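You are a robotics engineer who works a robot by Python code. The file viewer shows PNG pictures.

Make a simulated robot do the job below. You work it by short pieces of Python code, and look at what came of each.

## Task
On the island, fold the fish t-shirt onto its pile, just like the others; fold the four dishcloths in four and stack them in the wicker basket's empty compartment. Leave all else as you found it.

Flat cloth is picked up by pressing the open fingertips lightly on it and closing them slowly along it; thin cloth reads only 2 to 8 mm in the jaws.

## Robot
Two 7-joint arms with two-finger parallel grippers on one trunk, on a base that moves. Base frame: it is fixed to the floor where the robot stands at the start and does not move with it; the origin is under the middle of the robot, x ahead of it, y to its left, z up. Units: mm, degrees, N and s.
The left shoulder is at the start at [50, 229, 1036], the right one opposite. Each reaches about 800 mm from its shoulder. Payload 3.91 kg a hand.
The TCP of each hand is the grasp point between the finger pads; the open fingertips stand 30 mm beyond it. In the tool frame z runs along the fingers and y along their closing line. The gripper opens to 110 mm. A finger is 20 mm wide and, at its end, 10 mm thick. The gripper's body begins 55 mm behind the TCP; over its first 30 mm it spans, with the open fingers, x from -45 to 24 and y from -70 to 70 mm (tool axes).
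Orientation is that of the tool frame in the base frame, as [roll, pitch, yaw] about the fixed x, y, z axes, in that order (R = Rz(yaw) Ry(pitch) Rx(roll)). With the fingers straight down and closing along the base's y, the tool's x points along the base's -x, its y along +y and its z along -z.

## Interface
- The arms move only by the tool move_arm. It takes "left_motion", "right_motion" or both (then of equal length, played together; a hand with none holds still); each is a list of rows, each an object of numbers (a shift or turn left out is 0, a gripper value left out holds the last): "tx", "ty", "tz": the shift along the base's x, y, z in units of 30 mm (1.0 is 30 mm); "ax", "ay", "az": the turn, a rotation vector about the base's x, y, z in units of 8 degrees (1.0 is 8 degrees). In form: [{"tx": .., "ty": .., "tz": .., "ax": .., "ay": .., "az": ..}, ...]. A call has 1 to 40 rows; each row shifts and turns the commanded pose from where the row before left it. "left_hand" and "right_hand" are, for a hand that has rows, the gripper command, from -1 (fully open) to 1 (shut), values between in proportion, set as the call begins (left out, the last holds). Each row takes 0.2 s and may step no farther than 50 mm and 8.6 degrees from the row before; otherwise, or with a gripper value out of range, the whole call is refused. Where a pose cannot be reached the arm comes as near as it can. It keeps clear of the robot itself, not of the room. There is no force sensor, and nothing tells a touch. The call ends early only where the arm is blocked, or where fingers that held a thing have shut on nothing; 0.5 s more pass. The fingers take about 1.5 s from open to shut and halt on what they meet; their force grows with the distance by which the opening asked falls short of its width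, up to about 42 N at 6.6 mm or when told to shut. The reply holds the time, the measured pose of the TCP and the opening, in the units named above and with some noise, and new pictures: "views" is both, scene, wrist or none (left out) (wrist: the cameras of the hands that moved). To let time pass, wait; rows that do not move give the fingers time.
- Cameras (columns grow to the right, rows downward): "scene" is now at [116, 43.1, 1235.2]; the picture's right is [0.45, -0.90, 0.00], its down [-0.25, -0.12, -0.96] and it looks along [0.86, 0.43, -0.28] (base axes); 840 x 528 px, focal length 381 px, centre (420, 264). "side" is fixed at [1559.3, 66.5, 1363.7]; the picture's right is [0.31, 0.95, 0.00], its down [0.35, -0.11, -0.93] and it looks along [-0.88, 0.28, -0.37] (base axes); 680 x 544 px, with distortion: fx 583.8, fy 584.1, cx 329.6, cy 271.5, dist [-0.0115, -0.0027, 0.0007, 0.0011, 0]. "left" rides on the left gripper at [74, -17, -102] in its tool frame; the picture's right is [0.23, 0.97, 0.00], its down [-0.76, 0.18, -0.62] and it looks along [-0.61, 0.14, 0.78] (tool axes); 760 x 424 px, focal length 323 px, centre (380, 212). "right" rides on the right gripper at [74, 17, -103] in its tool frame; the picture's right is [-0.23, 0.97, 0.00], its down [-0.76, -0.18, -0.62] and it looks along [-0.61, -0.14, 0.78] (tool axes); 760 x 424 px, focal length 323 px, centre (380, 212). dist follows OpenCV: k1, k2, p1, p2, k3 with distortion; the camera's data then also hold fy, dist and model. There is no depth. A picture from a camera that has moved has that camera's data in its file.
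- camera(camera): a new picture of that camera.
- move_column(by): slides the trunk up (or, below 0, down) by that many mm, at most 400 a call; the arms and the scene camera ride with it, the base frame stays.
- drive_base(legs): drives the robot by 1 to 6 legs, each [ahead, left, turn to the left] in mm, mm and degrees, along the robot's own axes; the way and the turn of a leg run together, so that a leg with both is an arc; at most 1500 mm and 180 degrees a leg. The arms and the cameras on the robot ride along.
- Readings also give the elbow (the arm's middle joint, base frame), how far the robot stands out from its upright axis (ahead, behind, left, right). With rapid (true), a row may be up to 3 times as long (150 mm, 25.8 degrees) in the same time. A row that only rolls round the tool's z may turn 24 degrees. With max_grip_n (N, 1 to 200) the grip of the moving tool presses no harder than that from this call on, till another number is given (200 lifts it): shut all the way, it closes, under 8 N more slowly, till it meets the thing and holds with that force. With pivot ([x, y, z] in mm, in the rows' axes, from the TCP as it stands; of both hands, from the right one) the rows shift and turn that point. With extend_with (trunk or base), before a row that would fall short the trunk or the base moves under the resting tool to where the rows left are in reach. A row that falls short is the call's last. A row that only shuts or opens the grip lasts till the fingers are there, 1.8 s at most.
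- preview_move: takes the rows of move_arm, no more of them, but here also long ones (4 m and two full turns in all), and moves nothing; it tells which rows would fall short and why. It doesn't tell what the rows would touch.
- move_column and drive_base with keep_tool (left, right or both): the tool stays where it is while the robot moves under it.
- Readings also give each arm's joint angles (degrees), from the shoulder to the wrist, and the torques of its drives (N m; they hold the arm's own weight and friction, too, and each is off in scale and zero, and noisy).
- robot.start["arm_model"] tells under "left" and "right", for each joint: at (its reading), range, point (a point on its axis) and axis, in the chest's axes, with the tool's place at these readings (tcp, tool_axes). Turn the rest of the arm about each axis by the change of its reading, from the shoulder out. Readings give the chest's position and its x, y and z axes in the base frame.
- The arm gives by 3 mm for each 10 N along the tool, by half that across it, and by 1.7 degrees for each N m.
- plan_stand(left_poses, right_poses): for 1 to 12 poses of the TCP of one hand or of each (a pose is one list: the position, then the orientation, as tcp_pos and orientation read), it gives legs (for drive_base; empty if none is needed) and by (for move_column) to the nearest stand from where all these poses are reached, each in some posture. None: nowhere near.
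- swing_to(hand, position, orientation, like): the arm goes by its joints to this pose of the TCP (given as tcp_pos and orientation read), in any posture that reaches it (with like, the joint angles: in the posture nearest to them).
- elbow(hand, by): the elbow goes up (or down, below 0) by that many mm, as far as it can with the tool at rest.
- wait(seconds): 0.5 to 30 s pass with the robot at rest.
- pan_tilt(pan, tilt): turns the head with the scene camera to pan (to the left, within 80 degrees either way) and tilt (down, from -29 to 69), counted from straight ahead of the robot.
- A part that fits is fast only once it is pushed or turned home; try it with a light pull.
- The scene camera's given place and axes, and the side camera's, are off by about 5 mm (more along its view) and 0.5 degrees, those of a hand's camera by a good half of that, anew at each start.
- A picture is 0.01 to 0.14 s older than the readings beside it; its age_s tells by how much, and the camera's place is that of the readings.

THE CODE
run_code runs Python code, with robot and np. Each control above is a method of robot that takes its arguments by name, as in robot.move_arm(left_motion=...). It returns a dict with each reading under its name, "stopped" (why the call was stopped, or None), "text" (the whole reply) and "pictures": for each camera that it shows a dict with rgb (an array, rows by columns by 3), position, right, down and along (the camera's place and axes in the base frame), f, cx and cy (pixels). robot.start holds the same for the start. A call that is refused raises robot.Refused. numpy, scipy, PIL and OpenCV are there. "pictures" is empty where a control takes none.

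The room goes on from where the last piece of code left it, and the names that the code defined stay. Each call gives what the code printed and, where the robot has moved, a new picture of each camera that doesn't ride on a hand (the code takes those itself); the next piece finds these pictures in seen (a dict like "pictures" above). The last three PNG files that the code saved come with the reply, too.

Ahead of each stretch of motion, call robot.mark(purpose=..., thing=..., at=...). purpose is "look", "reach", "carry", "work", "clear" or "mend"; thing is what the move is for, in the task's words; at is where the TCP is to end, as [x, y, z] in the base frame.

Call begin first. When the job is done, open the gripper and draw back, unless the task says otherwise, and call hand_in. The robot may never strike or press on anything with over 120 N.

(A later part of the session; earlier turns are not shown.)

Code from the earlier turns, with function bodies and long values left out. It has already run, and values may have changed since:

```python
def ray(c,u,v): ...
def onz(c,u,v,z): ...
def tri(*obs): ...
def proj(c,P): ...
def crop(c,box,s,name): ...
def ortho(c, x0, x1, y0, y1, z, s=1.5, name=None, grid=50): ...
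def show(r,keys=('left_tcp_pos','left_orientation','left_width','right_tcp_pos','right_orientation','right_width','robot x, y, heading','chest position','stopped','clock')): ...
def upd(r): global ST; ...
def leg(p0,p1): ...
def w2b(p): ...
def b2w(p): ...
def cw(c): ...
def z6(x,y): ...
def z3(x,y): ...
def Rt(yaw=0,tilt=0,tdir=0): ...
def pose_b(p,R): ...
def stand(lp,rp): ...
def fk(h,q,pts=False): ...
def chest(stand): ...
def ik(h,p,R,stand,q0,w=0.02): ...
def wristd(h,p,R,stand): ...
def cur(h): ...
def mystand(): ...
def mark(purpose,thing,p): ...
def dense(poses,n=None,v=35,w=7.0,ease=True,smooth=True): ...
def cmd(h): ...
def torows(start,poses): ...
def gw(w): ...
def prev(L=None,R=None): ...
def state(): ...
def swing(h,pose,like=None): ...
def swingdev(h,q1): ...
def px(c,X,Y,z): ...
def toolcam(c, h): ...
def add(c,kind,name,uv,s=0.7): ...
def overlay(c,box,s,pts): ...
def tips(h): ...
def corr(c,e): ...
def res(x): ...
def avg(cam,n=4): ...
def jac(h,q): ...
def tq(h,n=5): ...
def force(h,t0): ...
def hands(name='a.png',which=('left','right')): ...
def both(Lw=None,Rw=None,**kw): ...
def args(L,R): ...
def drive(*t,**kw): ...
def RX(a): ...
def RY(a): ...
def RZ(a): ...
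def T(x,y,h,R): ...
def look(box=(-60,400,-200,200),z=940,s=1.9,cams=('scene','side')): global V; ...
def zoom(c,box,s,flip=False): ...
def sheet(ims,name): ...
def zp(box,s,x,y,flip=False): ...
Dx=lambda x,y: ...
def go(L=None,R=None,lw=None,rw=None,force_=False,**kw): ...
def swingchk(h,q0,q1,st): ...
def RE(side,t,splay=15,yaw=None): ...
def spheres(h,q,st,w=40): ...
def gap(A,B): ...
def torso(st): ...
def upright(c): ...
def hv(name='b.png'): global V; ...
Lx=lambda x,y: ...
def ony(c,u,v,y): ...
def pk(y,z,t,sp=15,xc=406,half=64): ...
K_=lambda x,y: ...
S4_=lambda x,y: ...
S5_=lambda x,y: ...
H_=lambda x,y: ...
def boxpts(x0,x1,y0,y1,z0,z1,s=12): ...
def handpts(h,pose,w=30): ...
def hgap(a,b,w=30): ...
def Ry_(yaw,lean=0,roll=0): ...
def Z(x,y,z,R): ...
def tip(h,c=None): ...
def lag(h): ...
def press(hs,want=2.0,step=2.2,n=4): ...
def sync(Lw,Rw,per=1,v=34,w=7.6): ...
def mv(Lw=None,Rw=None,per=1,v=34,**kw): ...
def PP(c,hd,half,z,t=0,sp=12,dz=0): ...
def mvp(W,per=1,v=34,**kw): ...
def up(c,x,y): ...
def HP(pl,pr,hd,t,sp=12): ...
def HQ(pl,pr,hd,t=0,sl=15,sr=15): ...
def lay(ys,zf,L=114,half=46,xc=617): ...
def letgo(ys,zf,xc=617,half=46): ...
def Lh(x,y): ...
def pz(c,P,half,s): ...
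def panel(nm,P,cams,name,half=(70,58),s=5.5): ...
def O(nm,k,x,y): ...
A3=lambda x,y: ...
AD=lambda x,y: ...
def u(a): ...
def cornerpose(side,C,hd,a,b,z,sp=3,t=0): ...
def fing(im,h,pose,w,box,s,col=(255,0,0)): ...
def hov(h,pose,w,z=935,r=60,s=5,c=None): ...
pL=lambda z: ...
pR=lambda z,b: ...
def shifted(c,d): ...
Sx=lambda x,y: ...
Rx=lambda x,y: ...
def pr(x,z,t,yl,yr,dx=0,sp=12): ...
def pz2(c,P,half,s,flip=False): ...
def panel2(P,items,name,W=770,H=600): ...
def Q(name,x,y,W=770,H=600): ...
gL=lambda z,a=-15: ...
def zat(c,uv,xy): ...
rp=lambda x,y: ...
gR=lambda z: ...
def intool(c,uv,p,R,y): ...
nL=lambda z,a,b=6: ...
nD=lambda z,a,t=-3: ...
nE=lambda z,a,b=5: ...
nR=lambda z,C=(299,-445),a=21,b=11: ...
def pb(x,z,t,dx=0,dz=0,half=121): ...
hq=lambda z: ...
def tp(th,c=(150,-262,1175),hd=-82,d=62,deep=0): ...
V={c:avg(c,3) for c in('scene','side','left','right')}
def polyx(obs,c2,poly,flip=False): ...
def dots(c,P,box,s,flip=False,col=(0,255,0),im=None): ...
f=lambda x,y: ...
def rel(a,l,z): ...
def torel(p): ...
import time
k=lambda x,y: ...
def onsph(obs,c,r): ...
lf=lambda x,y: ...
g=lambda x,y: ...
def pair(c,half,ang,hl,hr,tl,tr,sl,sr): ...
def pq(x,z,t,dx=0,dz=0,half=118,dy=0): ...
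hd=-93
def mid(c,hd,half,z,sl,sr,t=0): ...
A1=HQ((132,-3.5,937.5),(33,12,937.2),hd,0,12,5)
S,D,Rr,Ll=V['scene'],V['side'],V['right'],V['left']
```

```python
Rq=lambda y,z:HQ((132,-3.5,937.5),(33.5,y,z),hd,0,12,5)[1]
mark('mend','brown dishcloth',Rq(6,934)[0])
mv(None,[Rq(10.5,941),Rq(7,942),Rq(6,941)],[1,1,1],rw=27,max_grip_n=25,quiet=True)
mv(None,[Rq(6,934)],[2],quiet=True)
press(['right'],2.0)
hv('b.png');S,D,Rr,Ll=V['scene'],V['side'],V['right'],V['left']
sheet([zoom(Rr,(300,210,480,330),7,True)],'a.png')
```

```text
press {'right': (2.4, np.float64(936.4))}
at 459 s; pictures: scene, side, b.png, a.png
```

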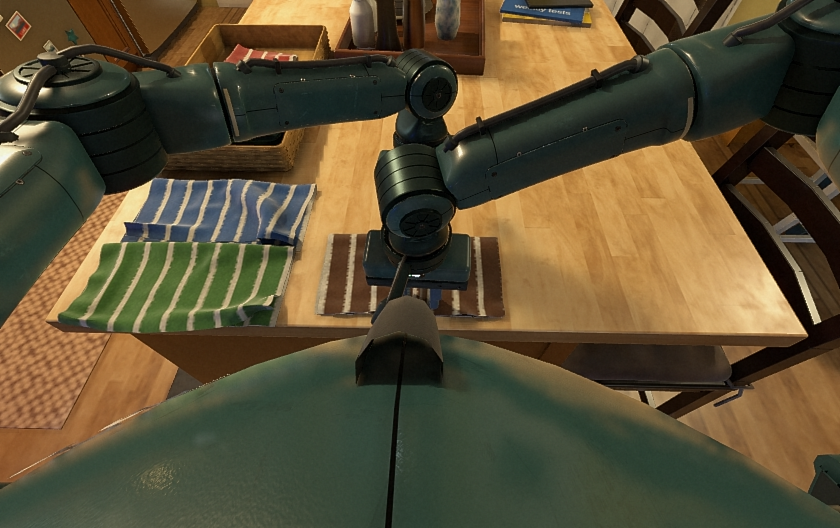

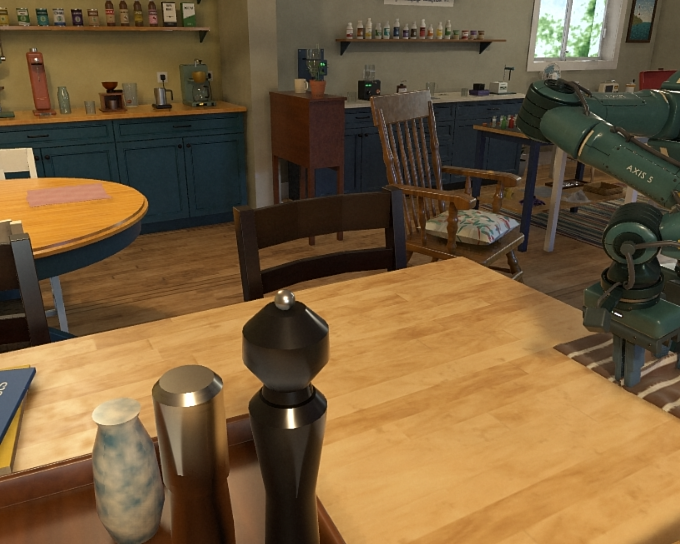

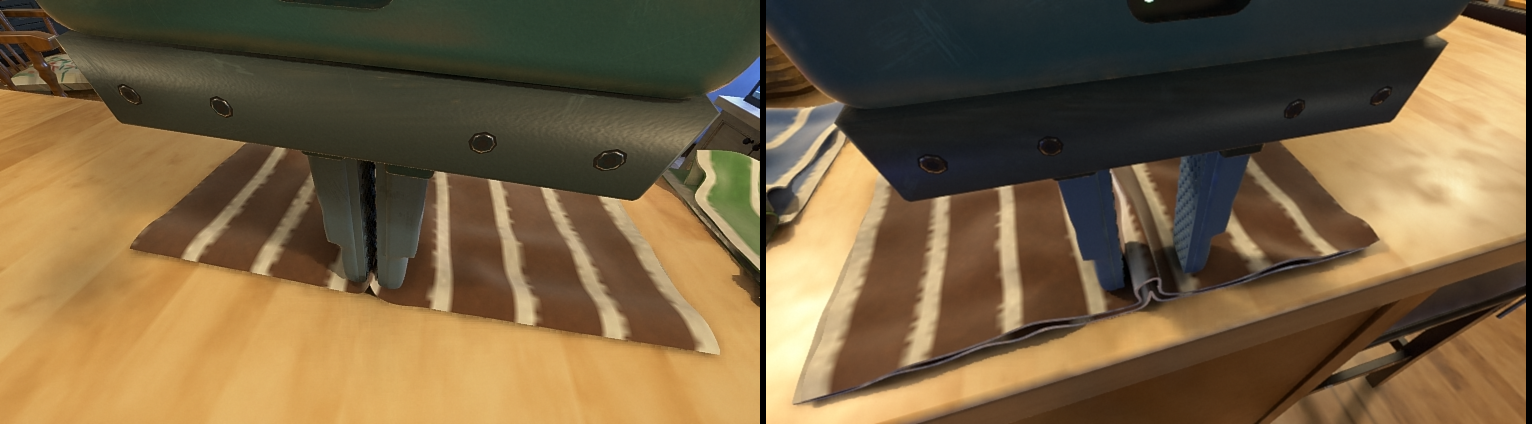

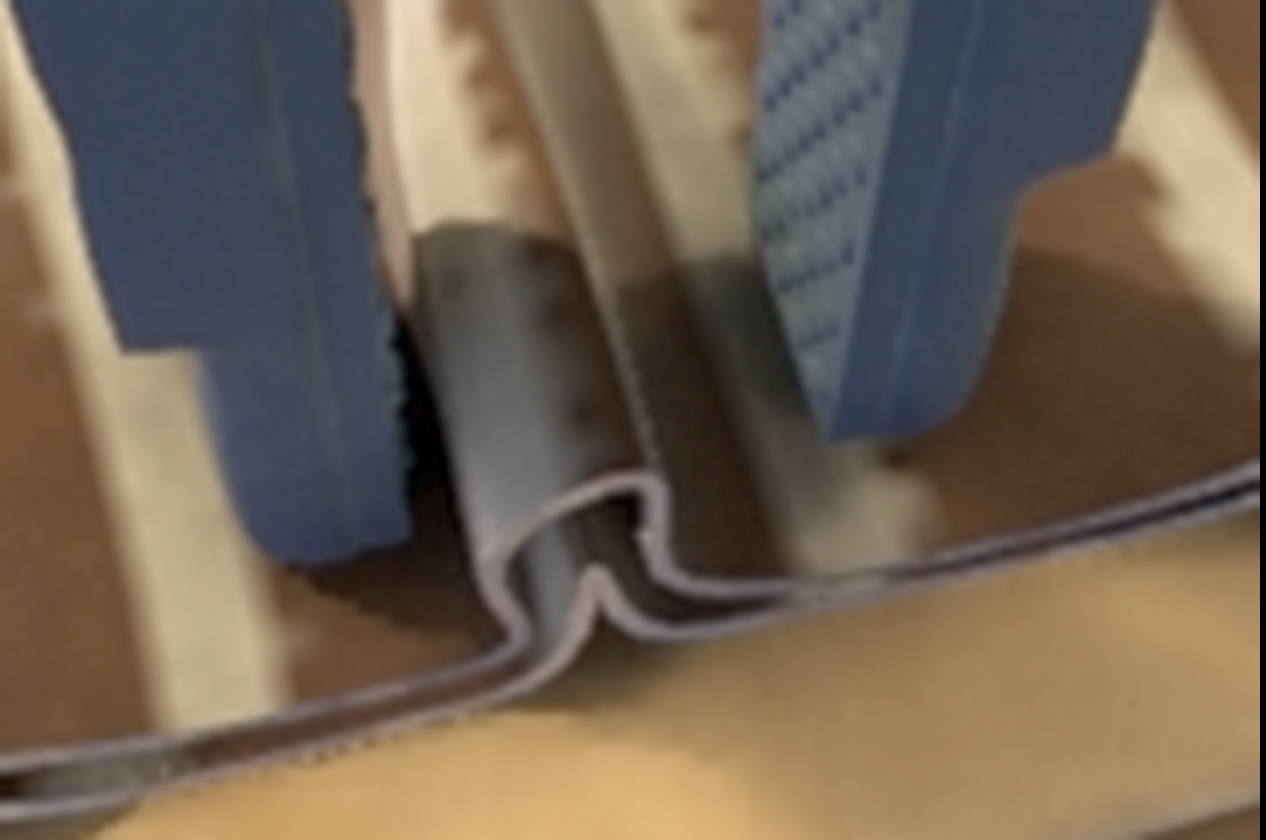

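```python
go(None,[cmd('right')],rw=0)
hv('b.png');S,D,Rr,Ll=V['scene'],V['side'],V['right'],V['left']
sheet([zoom(Rr,(300,210,480,330),7,True)],'a.png')
```

```text
right off by [ 0.8 -0.3  2.2]
t 460.4 stand [-319.3   -3.4    1.3 1237.7]
 left: tcp [138.5  -3.4 967.3] tip [132.2  -3.1 938. ] z [-0.21  0.01 -0.98] y [-0.06 -1.    0.  ] w 3.6 q [  83.    8.  -96.   72.   96.  -87. -120.] tq [14.05, -0.54, 5.88, 0.61, 0.18, -0.08, -0.01]
 right: tcp [ 31.7   5.8 966.1] tip [ 34.4   5.8 936.2] z [ 0.09 -0.   -1.  ] y [0.05 1.   0.  ] w 3.6 q [  95.   13. -110.  112.   82.  -71.  105.] tq [10.46, 0.38, 3.61, -0.13, -0.01, -0.31, -0.06]
at 460 s; pictures: scene, side, b.png, a.png
```

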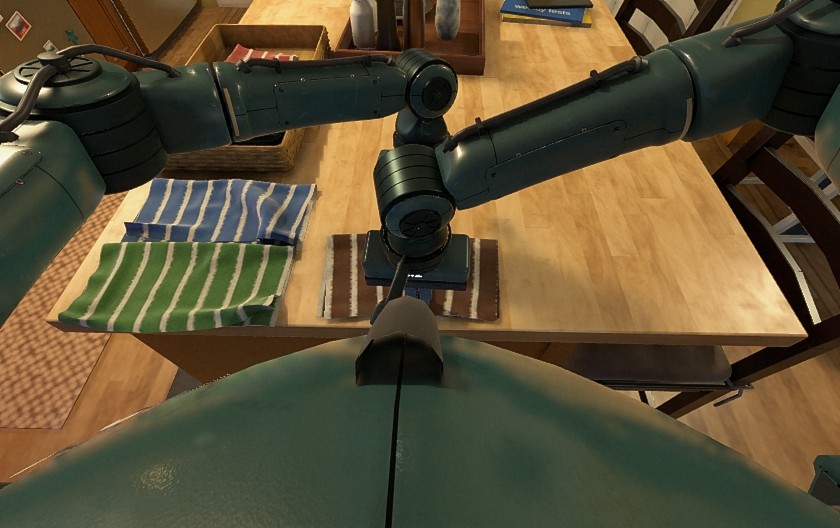

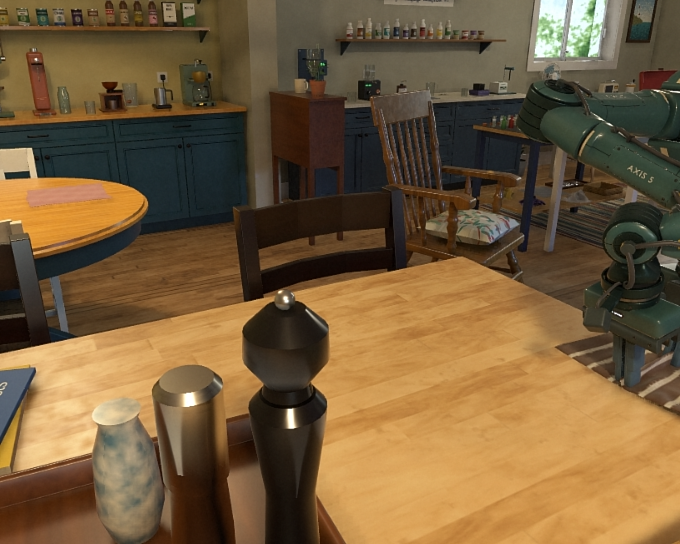

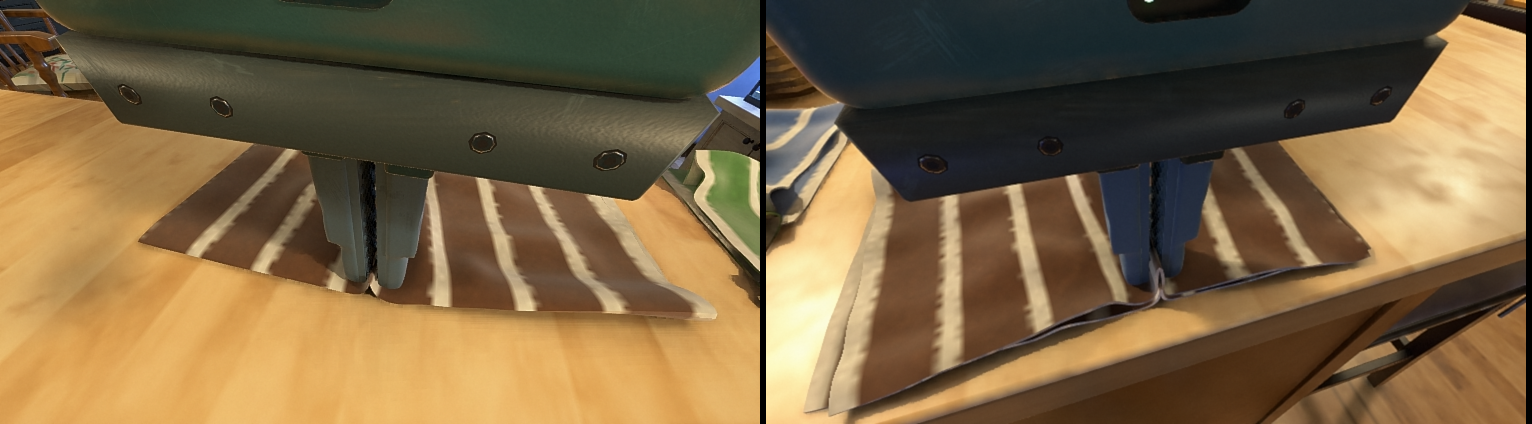

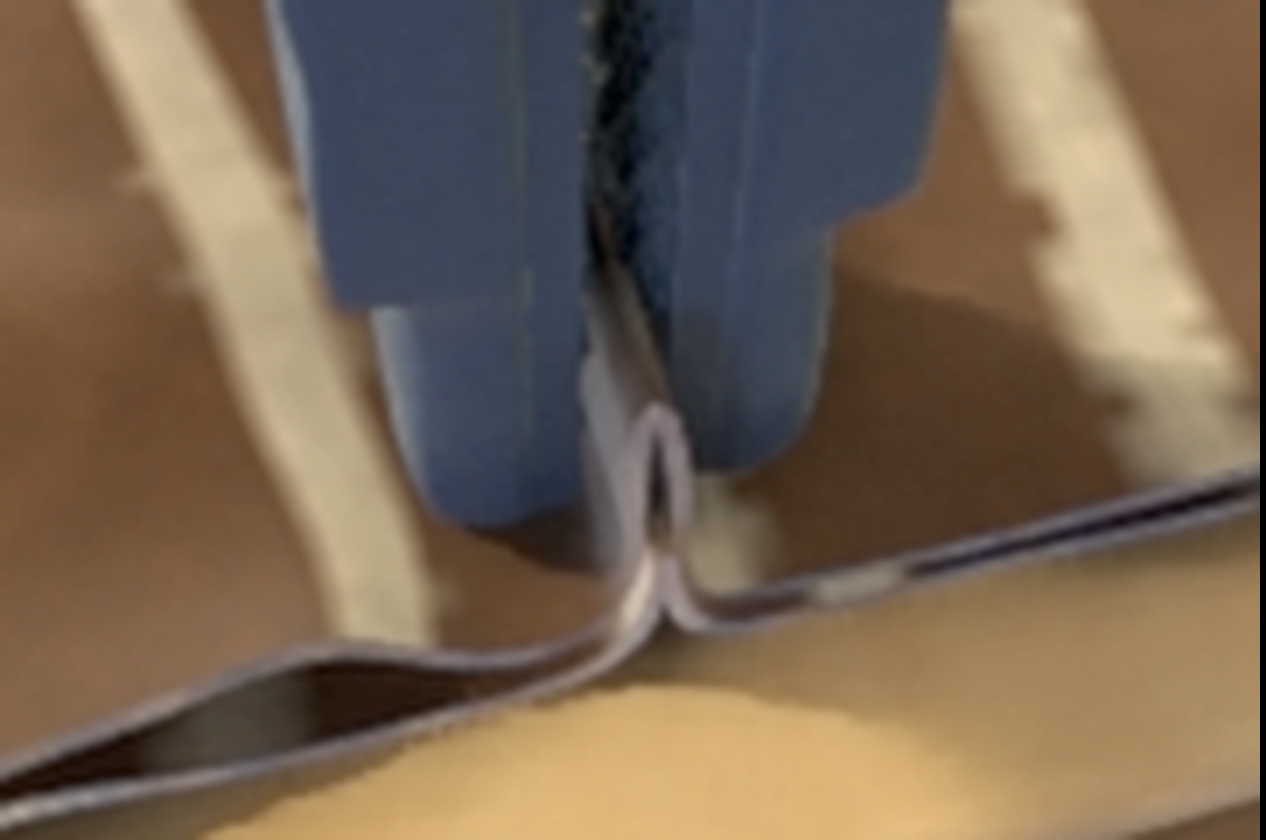

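```python
cl,cr=tip('left'),tip('right');c0=(cl+cr)/2;d=cl-cr;hf=np.linalg.norm(d[:2])/2;ang=np.degrees(np.arctan2(d[1],d[0]))-90;print(c0,hf,ang)
def mid2(c,hd_,z,sl=12,sr=8,t=0,tw=0,half=None):
    half=half or hf;n=u(hd_+90+tw);return HQ((c[0]+n[0]*half,c[1]+n[1]*half,z+.5),(c[0]-n[0]*half,c[1]-n[1]*half,z-.5),hd_,t,sl,sr)
W=[mid2(c0,-93,965,12,5,0,ang+93),mid2(c0,-93,1060,12,6,0,ang+93),mid2((85,0),-70,1130,12,8,0,-1),mid2((85,-2),-30,1165,12,10),mid2((85,-3),1.3,1170,12,12)]
L_,R_=sync([a for a,b in W],[b for a,b in W],[2,4,4,6,5]);print([hgap(a,b,4) for a,b in zip(L_,R_)])
mark('carry','brown dishcloth',W[-1][0][0])
go(L_,R_)
time.sleep(1)
hv('b.png');S,D,Rr,Ll=V['scene'],V['side'],V['right'],V['left']
sheet([zoom(S,(340,60,500,220),4),zoom(Ll,(290,230,470,424),3.3,True),zoom(Rr,(300,230,480,424),3.3,True)],'a.png')
```

```text
[ 83.2767705    1.30453361 937.09274758] 49.12527914071601 -95.1968459376043
[35, 35, 35, 36, 36, 36, 36, 36, 37, 39, 40, 41, 41, 42, 42, 42, 42, 43, 44, 45, 46]
t 465.0 stand [-319.1   -3.6    1.3 1237.2]
 left: tcp [  83.9   51.9 1201.1] tip [  84.1   45.5 1171.8] z [ 0.   -0.21 -0.98] y [ 1.    0.02 -0.  ] w 3.4 q [111.  30. -88. 104. 114. -86. -15.] tq [11.78, 0.91, 5.7, -1.86, -0.01, -0.32, 0.06]
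 right: tcp [  86.9  -59.7 1199.2] tip [  86.8  -53.4 1169.9] z [-0.    0.21 -0.98] y [-1.   -0.02 -0.  ] w 3.6 q [104.  33. -79. 105. 109. -93. -14.] tq [11.94, 0.54, 5.7, -1.85, -0.17, -0.42, -0.08]
at 466 s; pictures: scene, side, b.png, a.png
```

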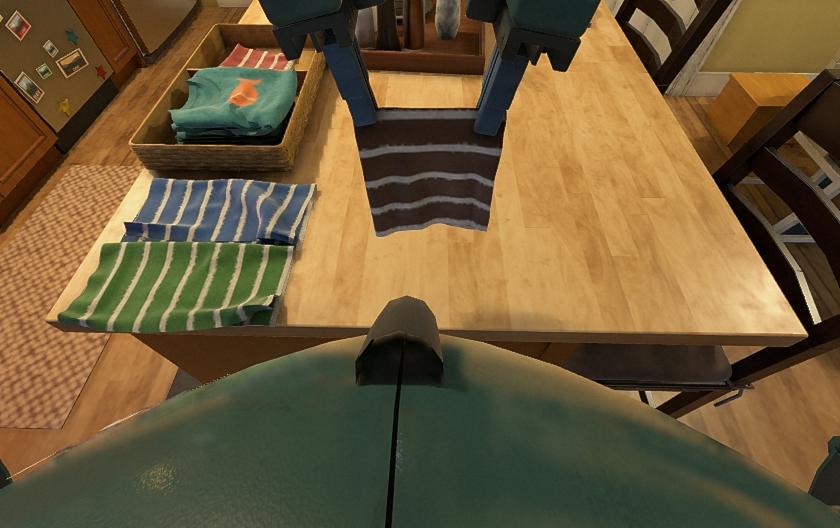

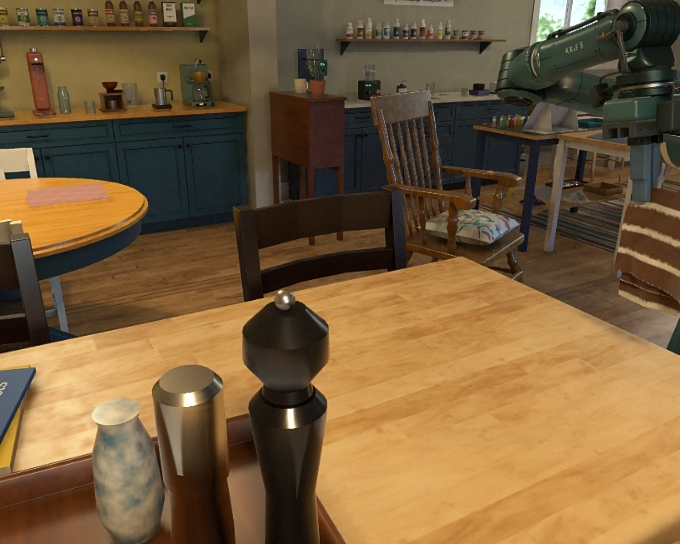

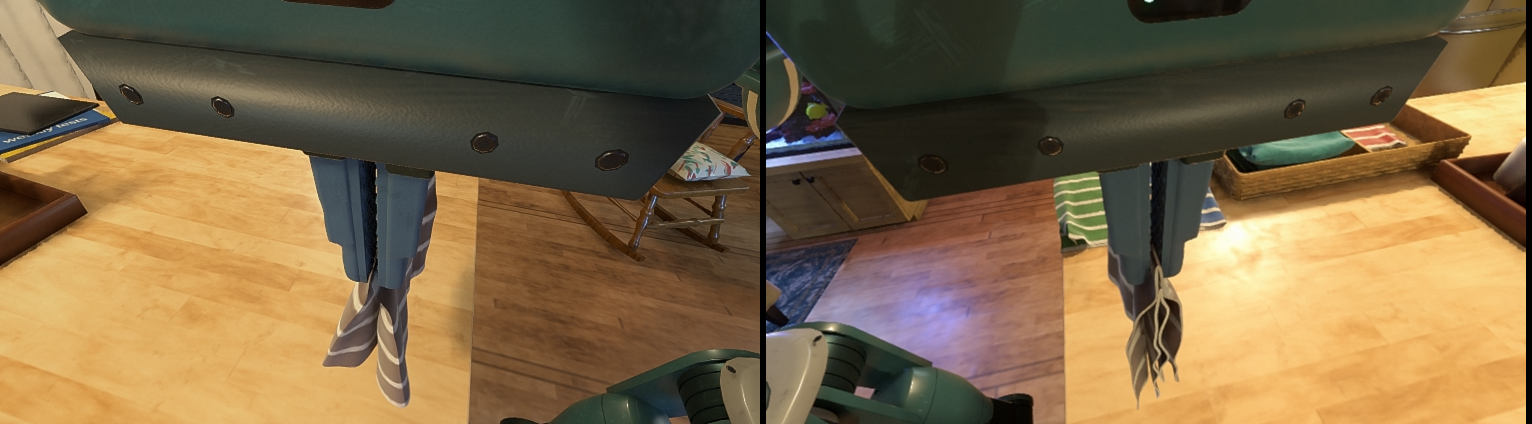

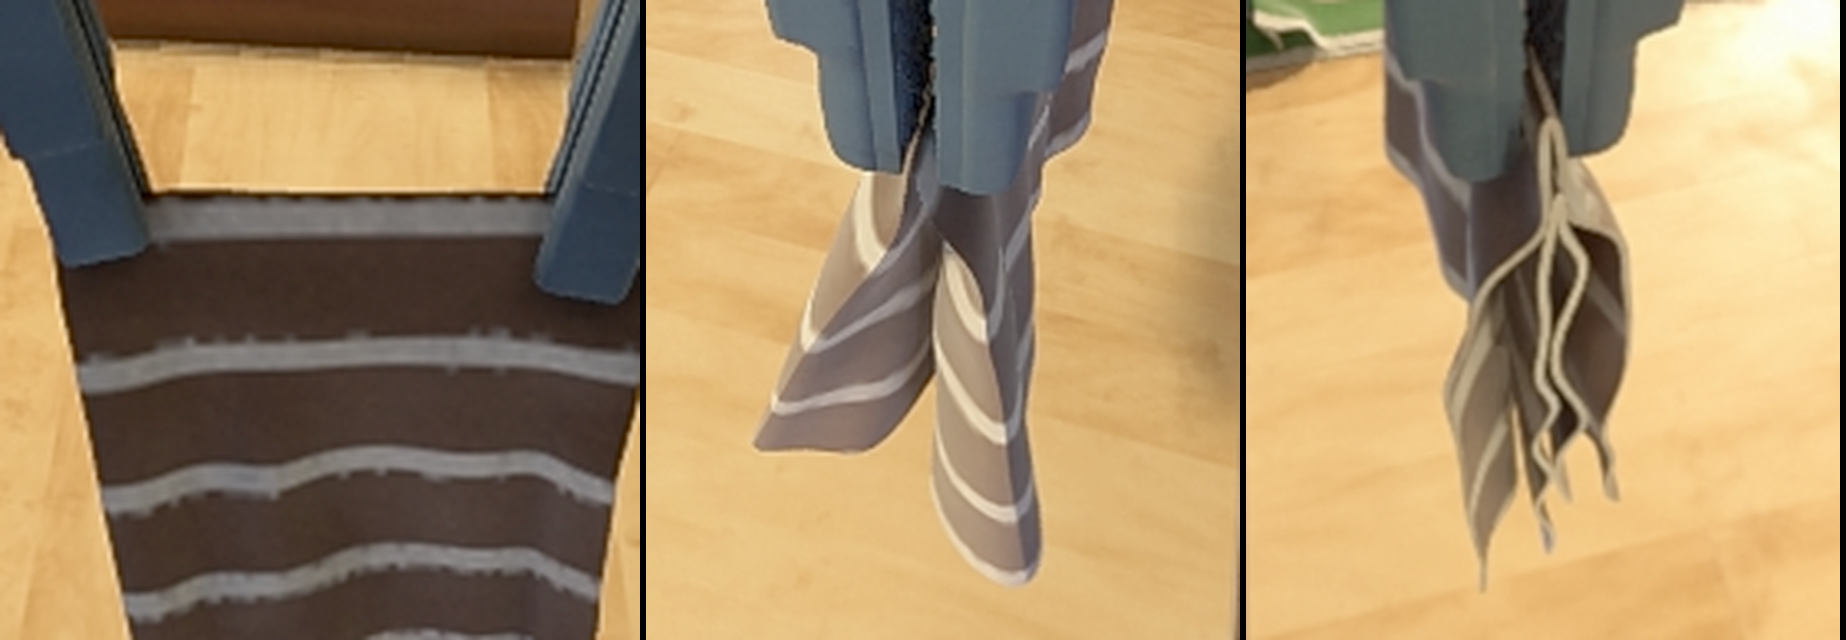

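```python
mark('carry','brown dishcloth',(671,426,1200))
r=drive((-368,480,0),(0,868,-90),(620,832,-90))
print(r['text'][:600])
hv('b.png');S,D,Rr,Ll=V['scene'],V['side'],V['right'],V['left'];state()
ortho(S,480,760,200,520,952,3,'a.png',25);
```

```text
stand (np.float64(612.5), np.float64(855.6), -88.8, np.float64(1237.2)) None leg 2
clock: 482.0
left_tcp_pos: [1572.9, 222.5, 1200.5]
left_orientation: [-179.9, 12.1, -78.2]
left_width: 3.4
left_joint angles: [111.2, 30.3, -88.0, 103.4, 114.1, -86.2, -15.0]
left_joint torques: [11.78, 0.05, 5.85, -1.74, -0.04, -0.27, -0.03]
left_elbow: [1731.8, -72.9, 1338.0]
right_tcp_pos: [1549.7, 331.7, 1198.8]
right_orientation: [-179.9, 12.1, 101.9]
right_width: 3.6
right_joint angles: [103.4, 32.5, -78.8, 104.9, 109.1, -92.8, -14.1]
right_joint torques: [12.2, 1.1, 5.68, -1.85, -0.09, -0.22, -0.02]
right_elbow: [1574.9, 658.0, 1304.0]
trunk travel left (down, up): [-457.0, 46.0]
robot 
 left: tcp [ 668.9  453.  1200.5] tip [ 662.6  452.9 1171.2] z [-0.21 -0.   -0.98] y [ 0.02 -1.   -0.  ] w 3.4 q [111.  30. -88. 103. 114. -86. -15.] tq [11.78, 0.05, 5.85, -1.74, -0.04, -0.27, -0.03]
 right: tcp [ 557.3  450.  1198.8] tip [ 563.5  450.1 1169.5] z [ 0.21  0.   -0.98] y [-0.02  1.   -0.  ] w 3.6 q [103.  32. -79. 105. 109. -93. -14.] tq [12.2, 1.1, 5.68, -1.85, -0.09, -0.22, -0.02]
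at 482 s; pictures: scene, side, b.png, a.png
```

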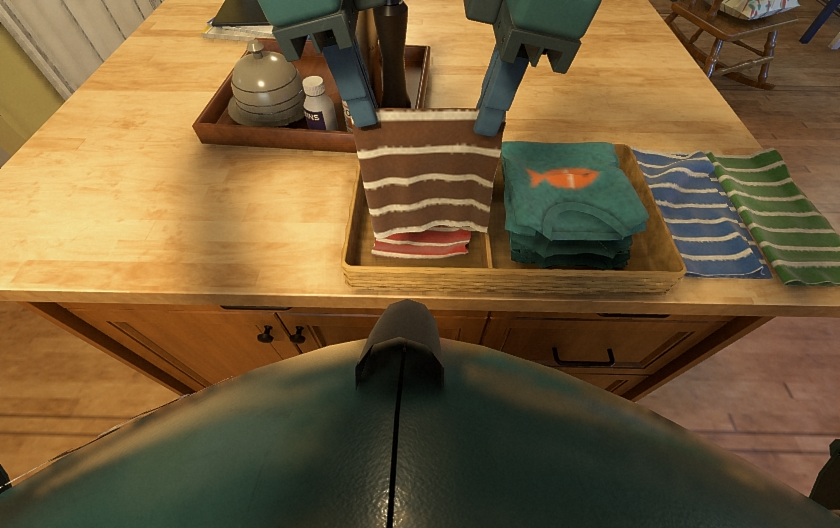

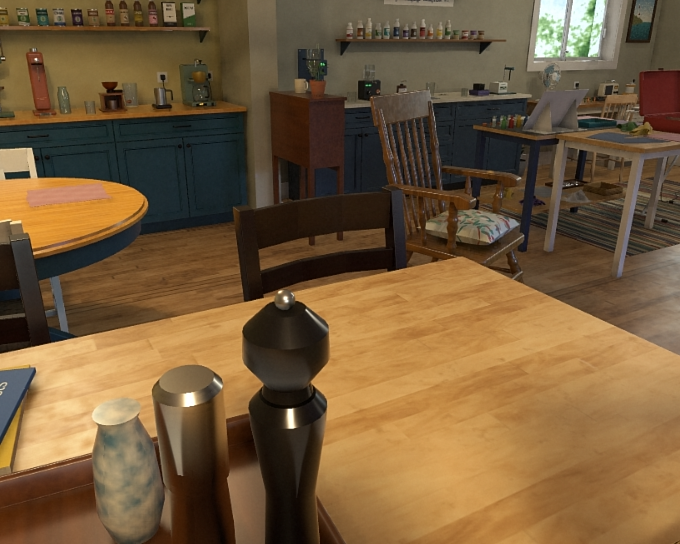

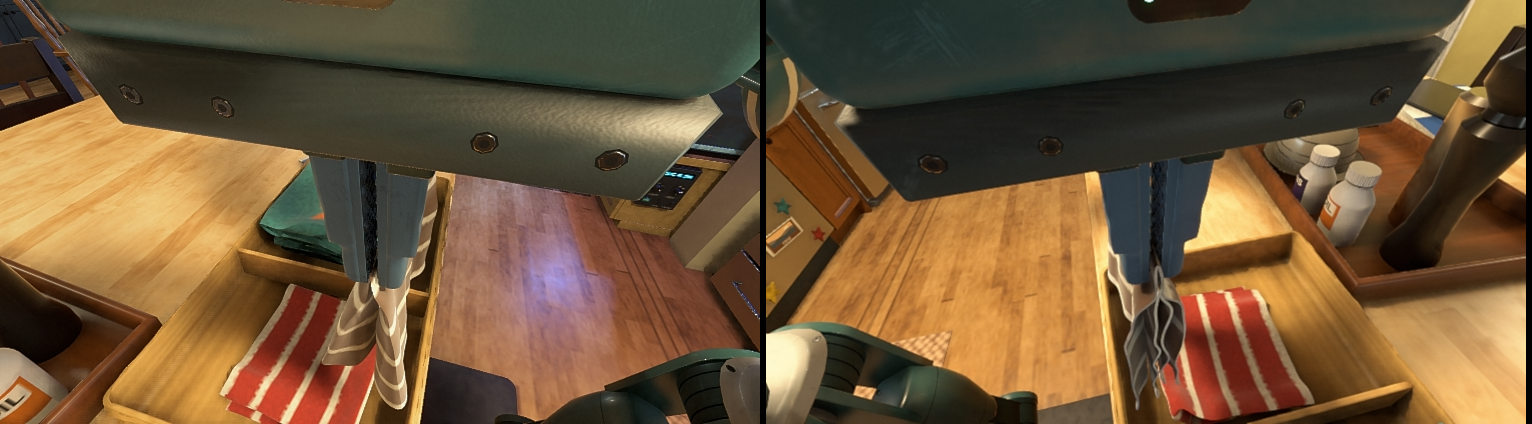

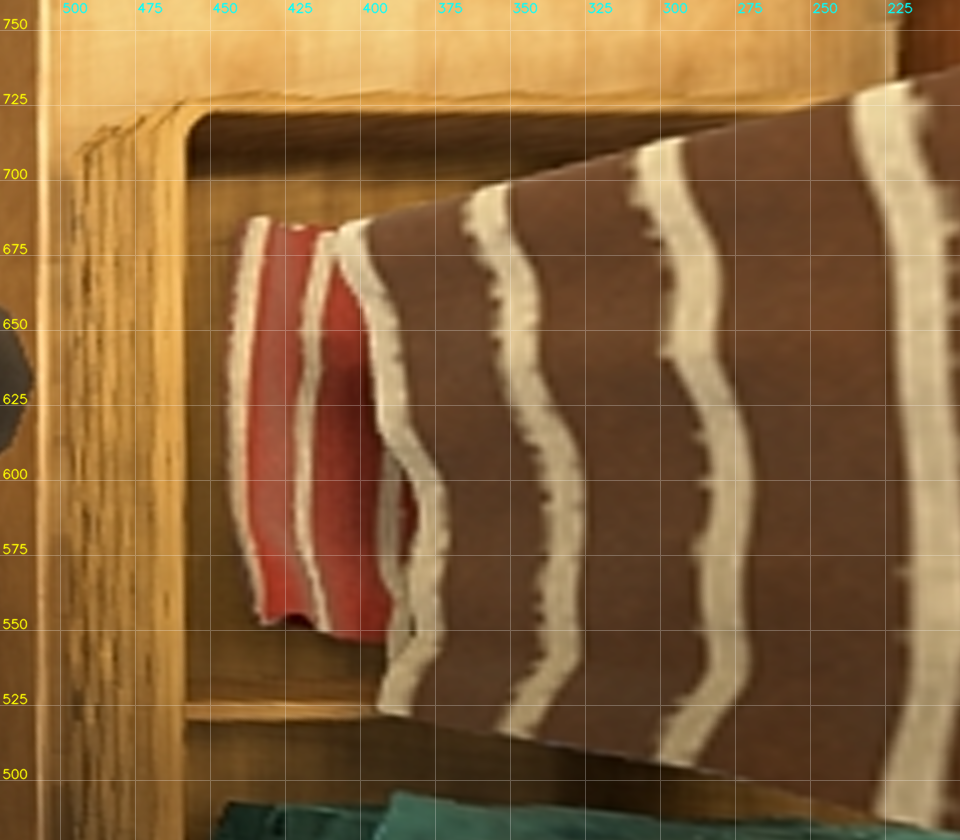

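```python
print(r['text'][590:])
a=ortho(Ll,500,740,220,500,950,2.8,None,20);b=ortho(Rr,500,740,220,500,950,2.8,None,20)
sheet([a,b],'a.png')
```

```text
.0]
robot x, y, heading: [1960.0, 351.6, -168.3]
stands out: [470.0, 300.0, 430.0, 440.0]
chest position: [1958.6, 351.0, 1237.2]
chest axes: [[-0.9791, -0.2033, -0.0002], [0.2033, -0.9791, 0.0004], [-0.0002, 0.0003, 1.0]]
head pan, tilt: [0.0, 55.0]
cut short: leg 2
at 482 s; pictures: a.png
```

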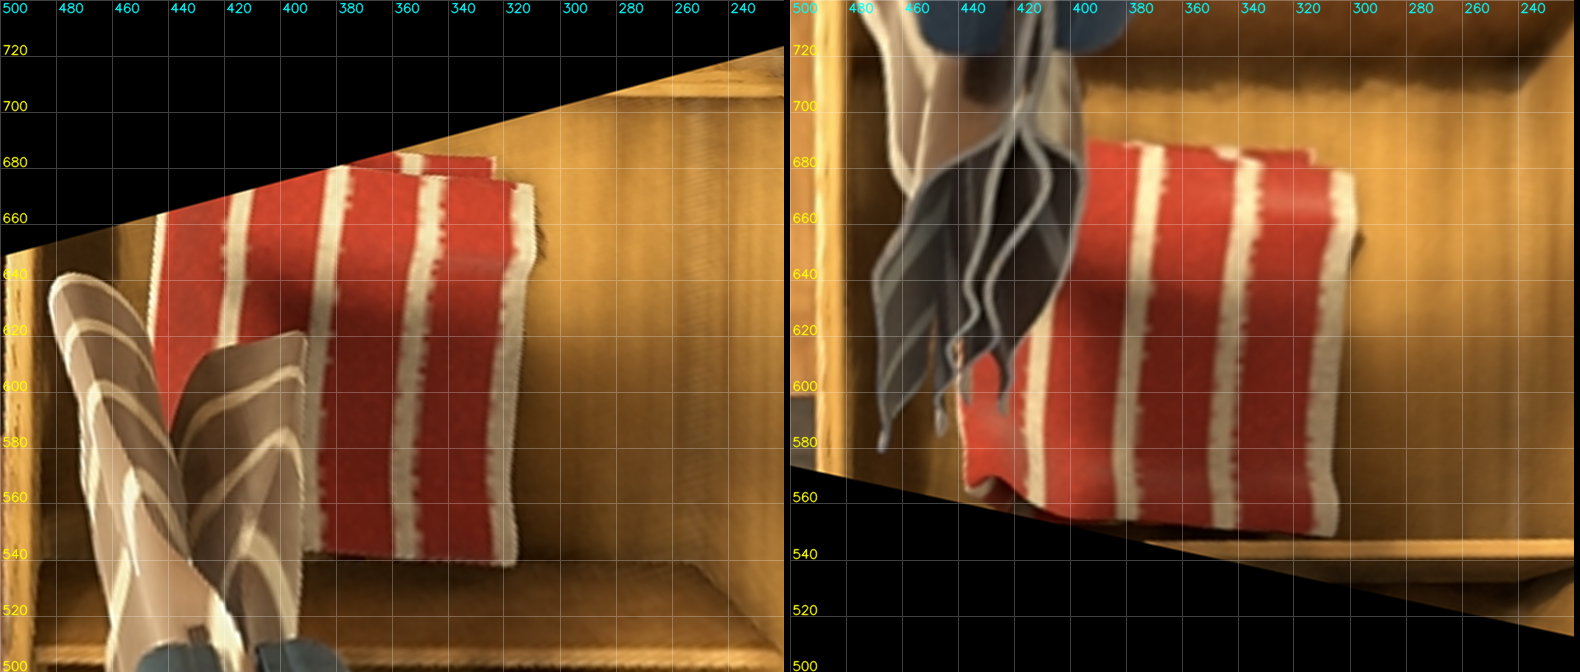

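```python
xc=615;hf=49.5
def bp(y,z,t,sp=12,half=None,x=None): return PP((x or xc,y),-90,half or hf,z,t,sp)
W=[bp(330,1145,0),bp(296,1105,0),bp(298,1083,2),bp(316,1062,7),bp(347,1030,15),bp(381,996,24),bp(405,970,31)]
mark('carry','brown dishcloth',W[-1][0][0])
mvp(W,[4,4,3,2,3,3,3])
hv('b.png');S,D,Rr,Ll=V['scene'],V['side'],V['right'],V['left']
ortho(S,500,740,240,500,957,3.4,'a.png',20);
```

```text
t 487.3 stand [ 612.9  855.7  -88.8 1236.3]
 left: tcp [670.8 419.7 994.8] tip [664.4 404.6 969.7] z [-0.21 -0.5  -0.84] y [-0.   -0.86  0.51] w 3.1 q [  92.   32. -109.  121.   48.  -63.    8.] tq [11.47, 1.96, 4.81, 0.09, -0.52, -0.69, -0.04]
 right: tcp [561.  419.5 995.6] tip [567.2 404.4 970.4] z [ 0.21 -0.5  -0.84] y [ 0.    0.86 -0.51] w 3.6 q [  84.   36. -100.  123.   46.  -70.    5.] tq [10.61, 2.05, 5.04, 0.2, -0.43, -0.57, -0.1]
at 487 s; pictures: scene, side, b.png, a.png
```

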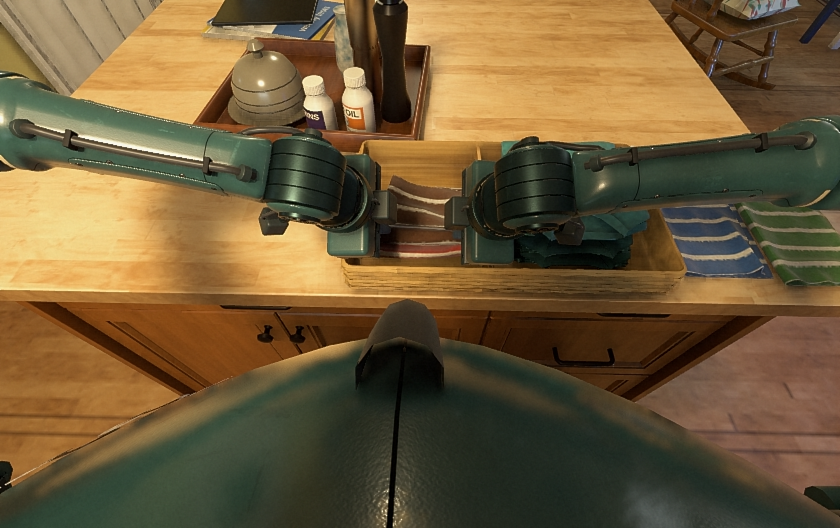

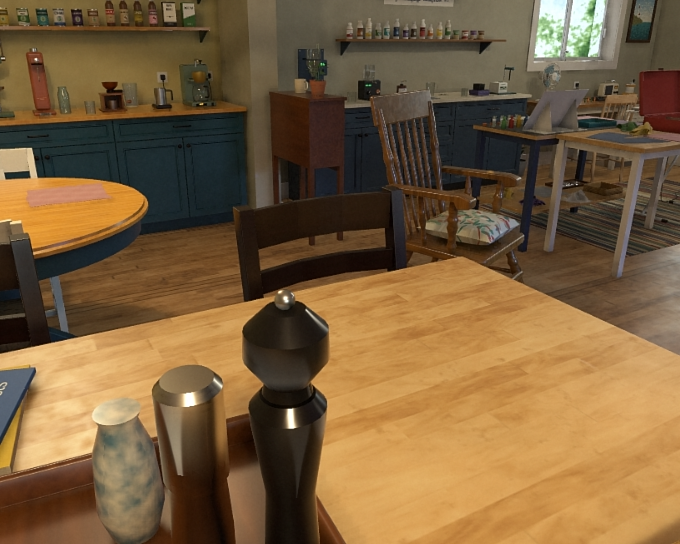

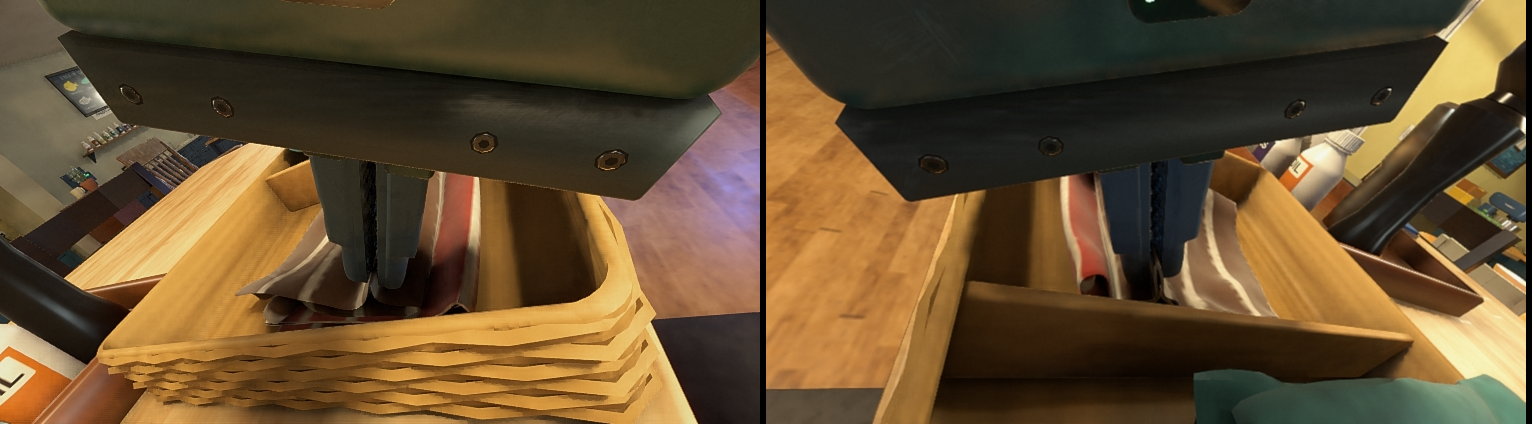

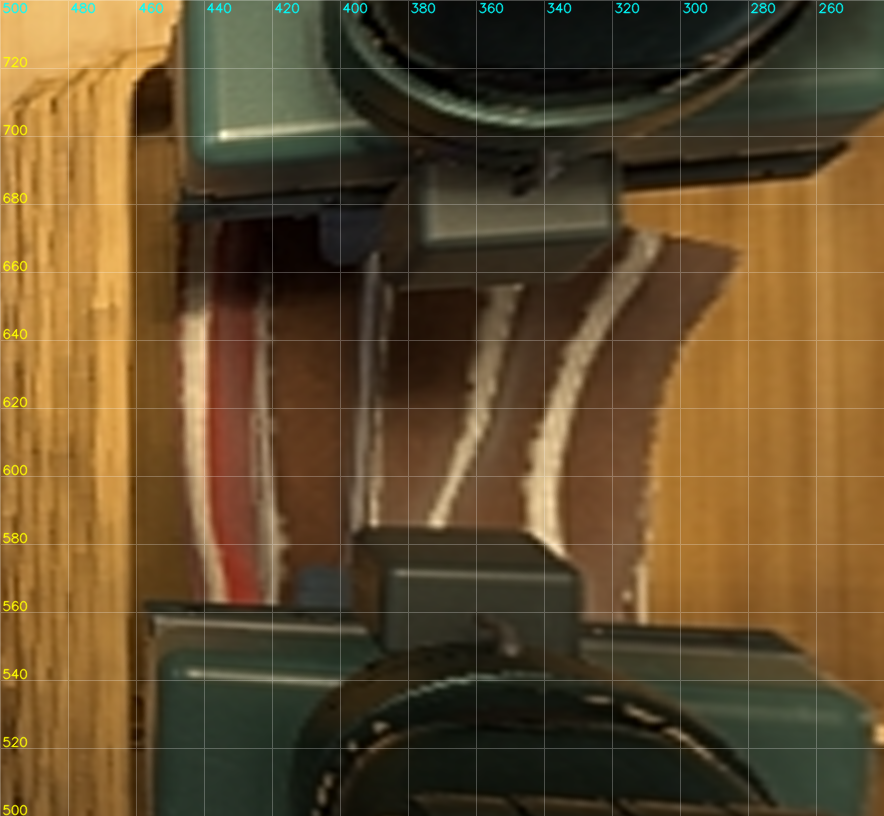

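```python
sheet([zoom(Ll,(220,200,490,345),5.6,True)],'a.png');sheet([zoom(Rr,(290,170,530,330),5.6,True)],'c.png');sheet([zoom(S,(360,160,490,270),8)],'b.png')
print(tri(up(Ll,236,294),(S,393,176)))
```

```text
(array([663.6, 298.6, 967.2]), [1.2, 1.2])
at 487 s; pictures: a.png, c.png, b.png
```

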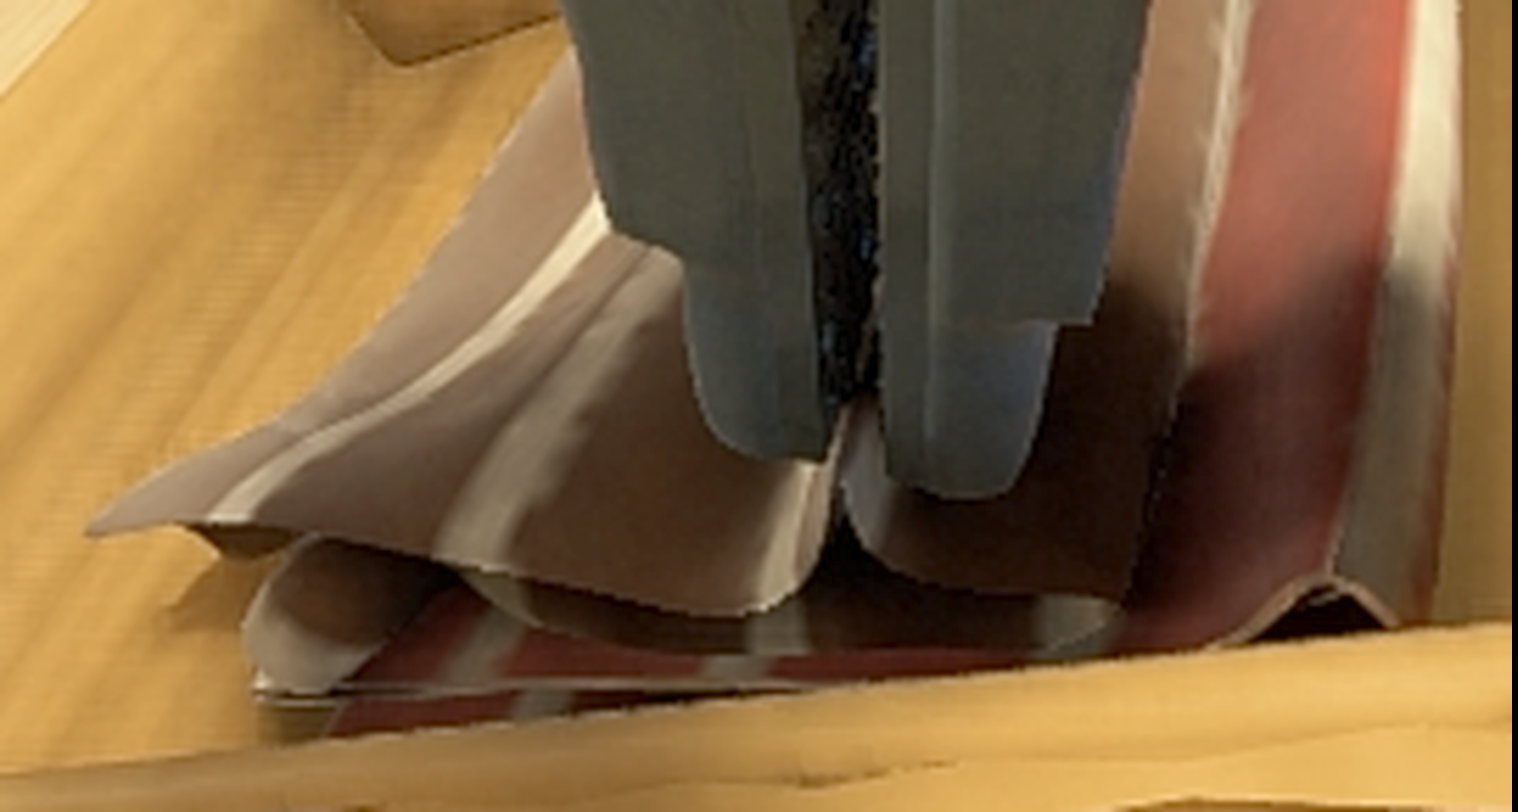

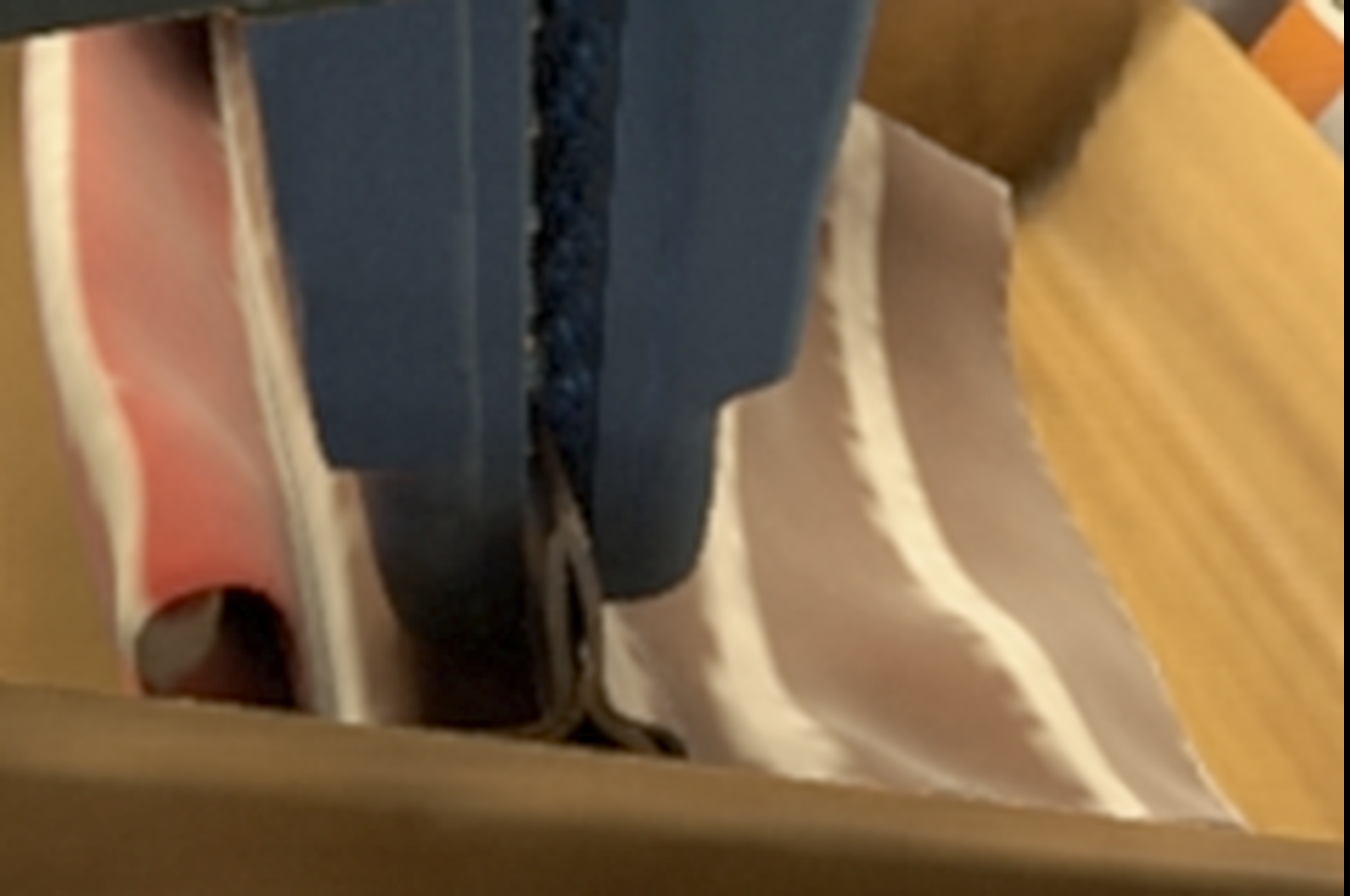

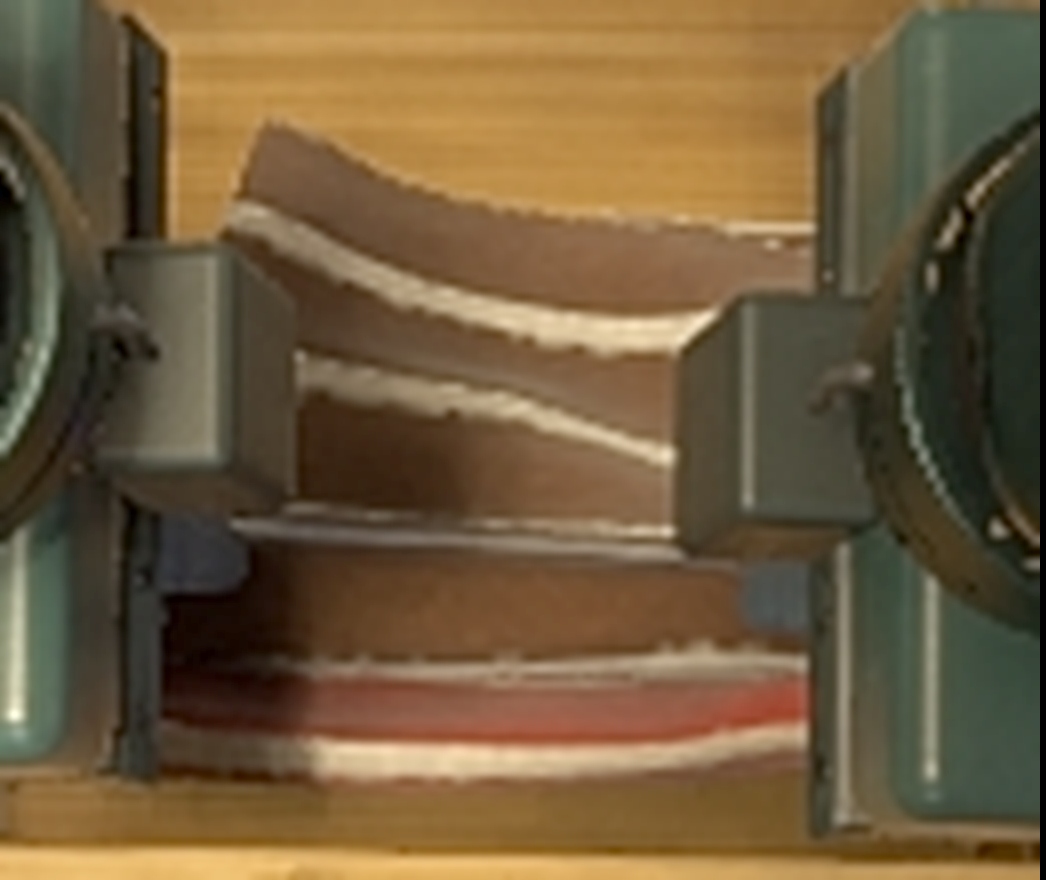

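```python
W=[bp(385,1008,22),bp(350,1058,10),bp(312,1100,2),bp(285,1106,0)]
mark('mend','brown dishcloth',W[-1][0][0])
mvp(W,[2,3,3,3])
time.sleep(1)
hv('b.png');S,D,Rr,Ll=V['scene'],V['side'],V['right'],V['left']
sheet([zoom(S,(360,60,490,260),4),zoom(Ll,(290,230,470,424),3.3,True),zoom(Rr,(300,230,480,424),3.3,True)],'a.png')
```

```text
t 489.9 stand [ 612.6  855.7  -88.8 1237.7]
 left: tcp [ 669.1  285.  1134.6] tip [ 662.6  285.1 1105.3] z [-0.21  0.   -0.98] y [-0.01 -1.   -0.  ] w 3.1 q [100.  14. -93.  60. 108. -86. -46.] tq [15.73, 2.42, 4.3, -1.24, -0.62, -0.4, 0.05]
 right: tcp [ 560.7  285.4 1134.3] tip [ 567.1  285.5 1105. ] z [ 0.21  0.   -0.98] y [-0.  1.  0.] w 3.6 q [ 97.  18. -86.  64. 101. -90. -42.] tq [15.65, 2.68, 4.67, -1.01, -0.52, -0.54, 0.01]
at 491 s; pictures: scene, side, b.png, a.png
```

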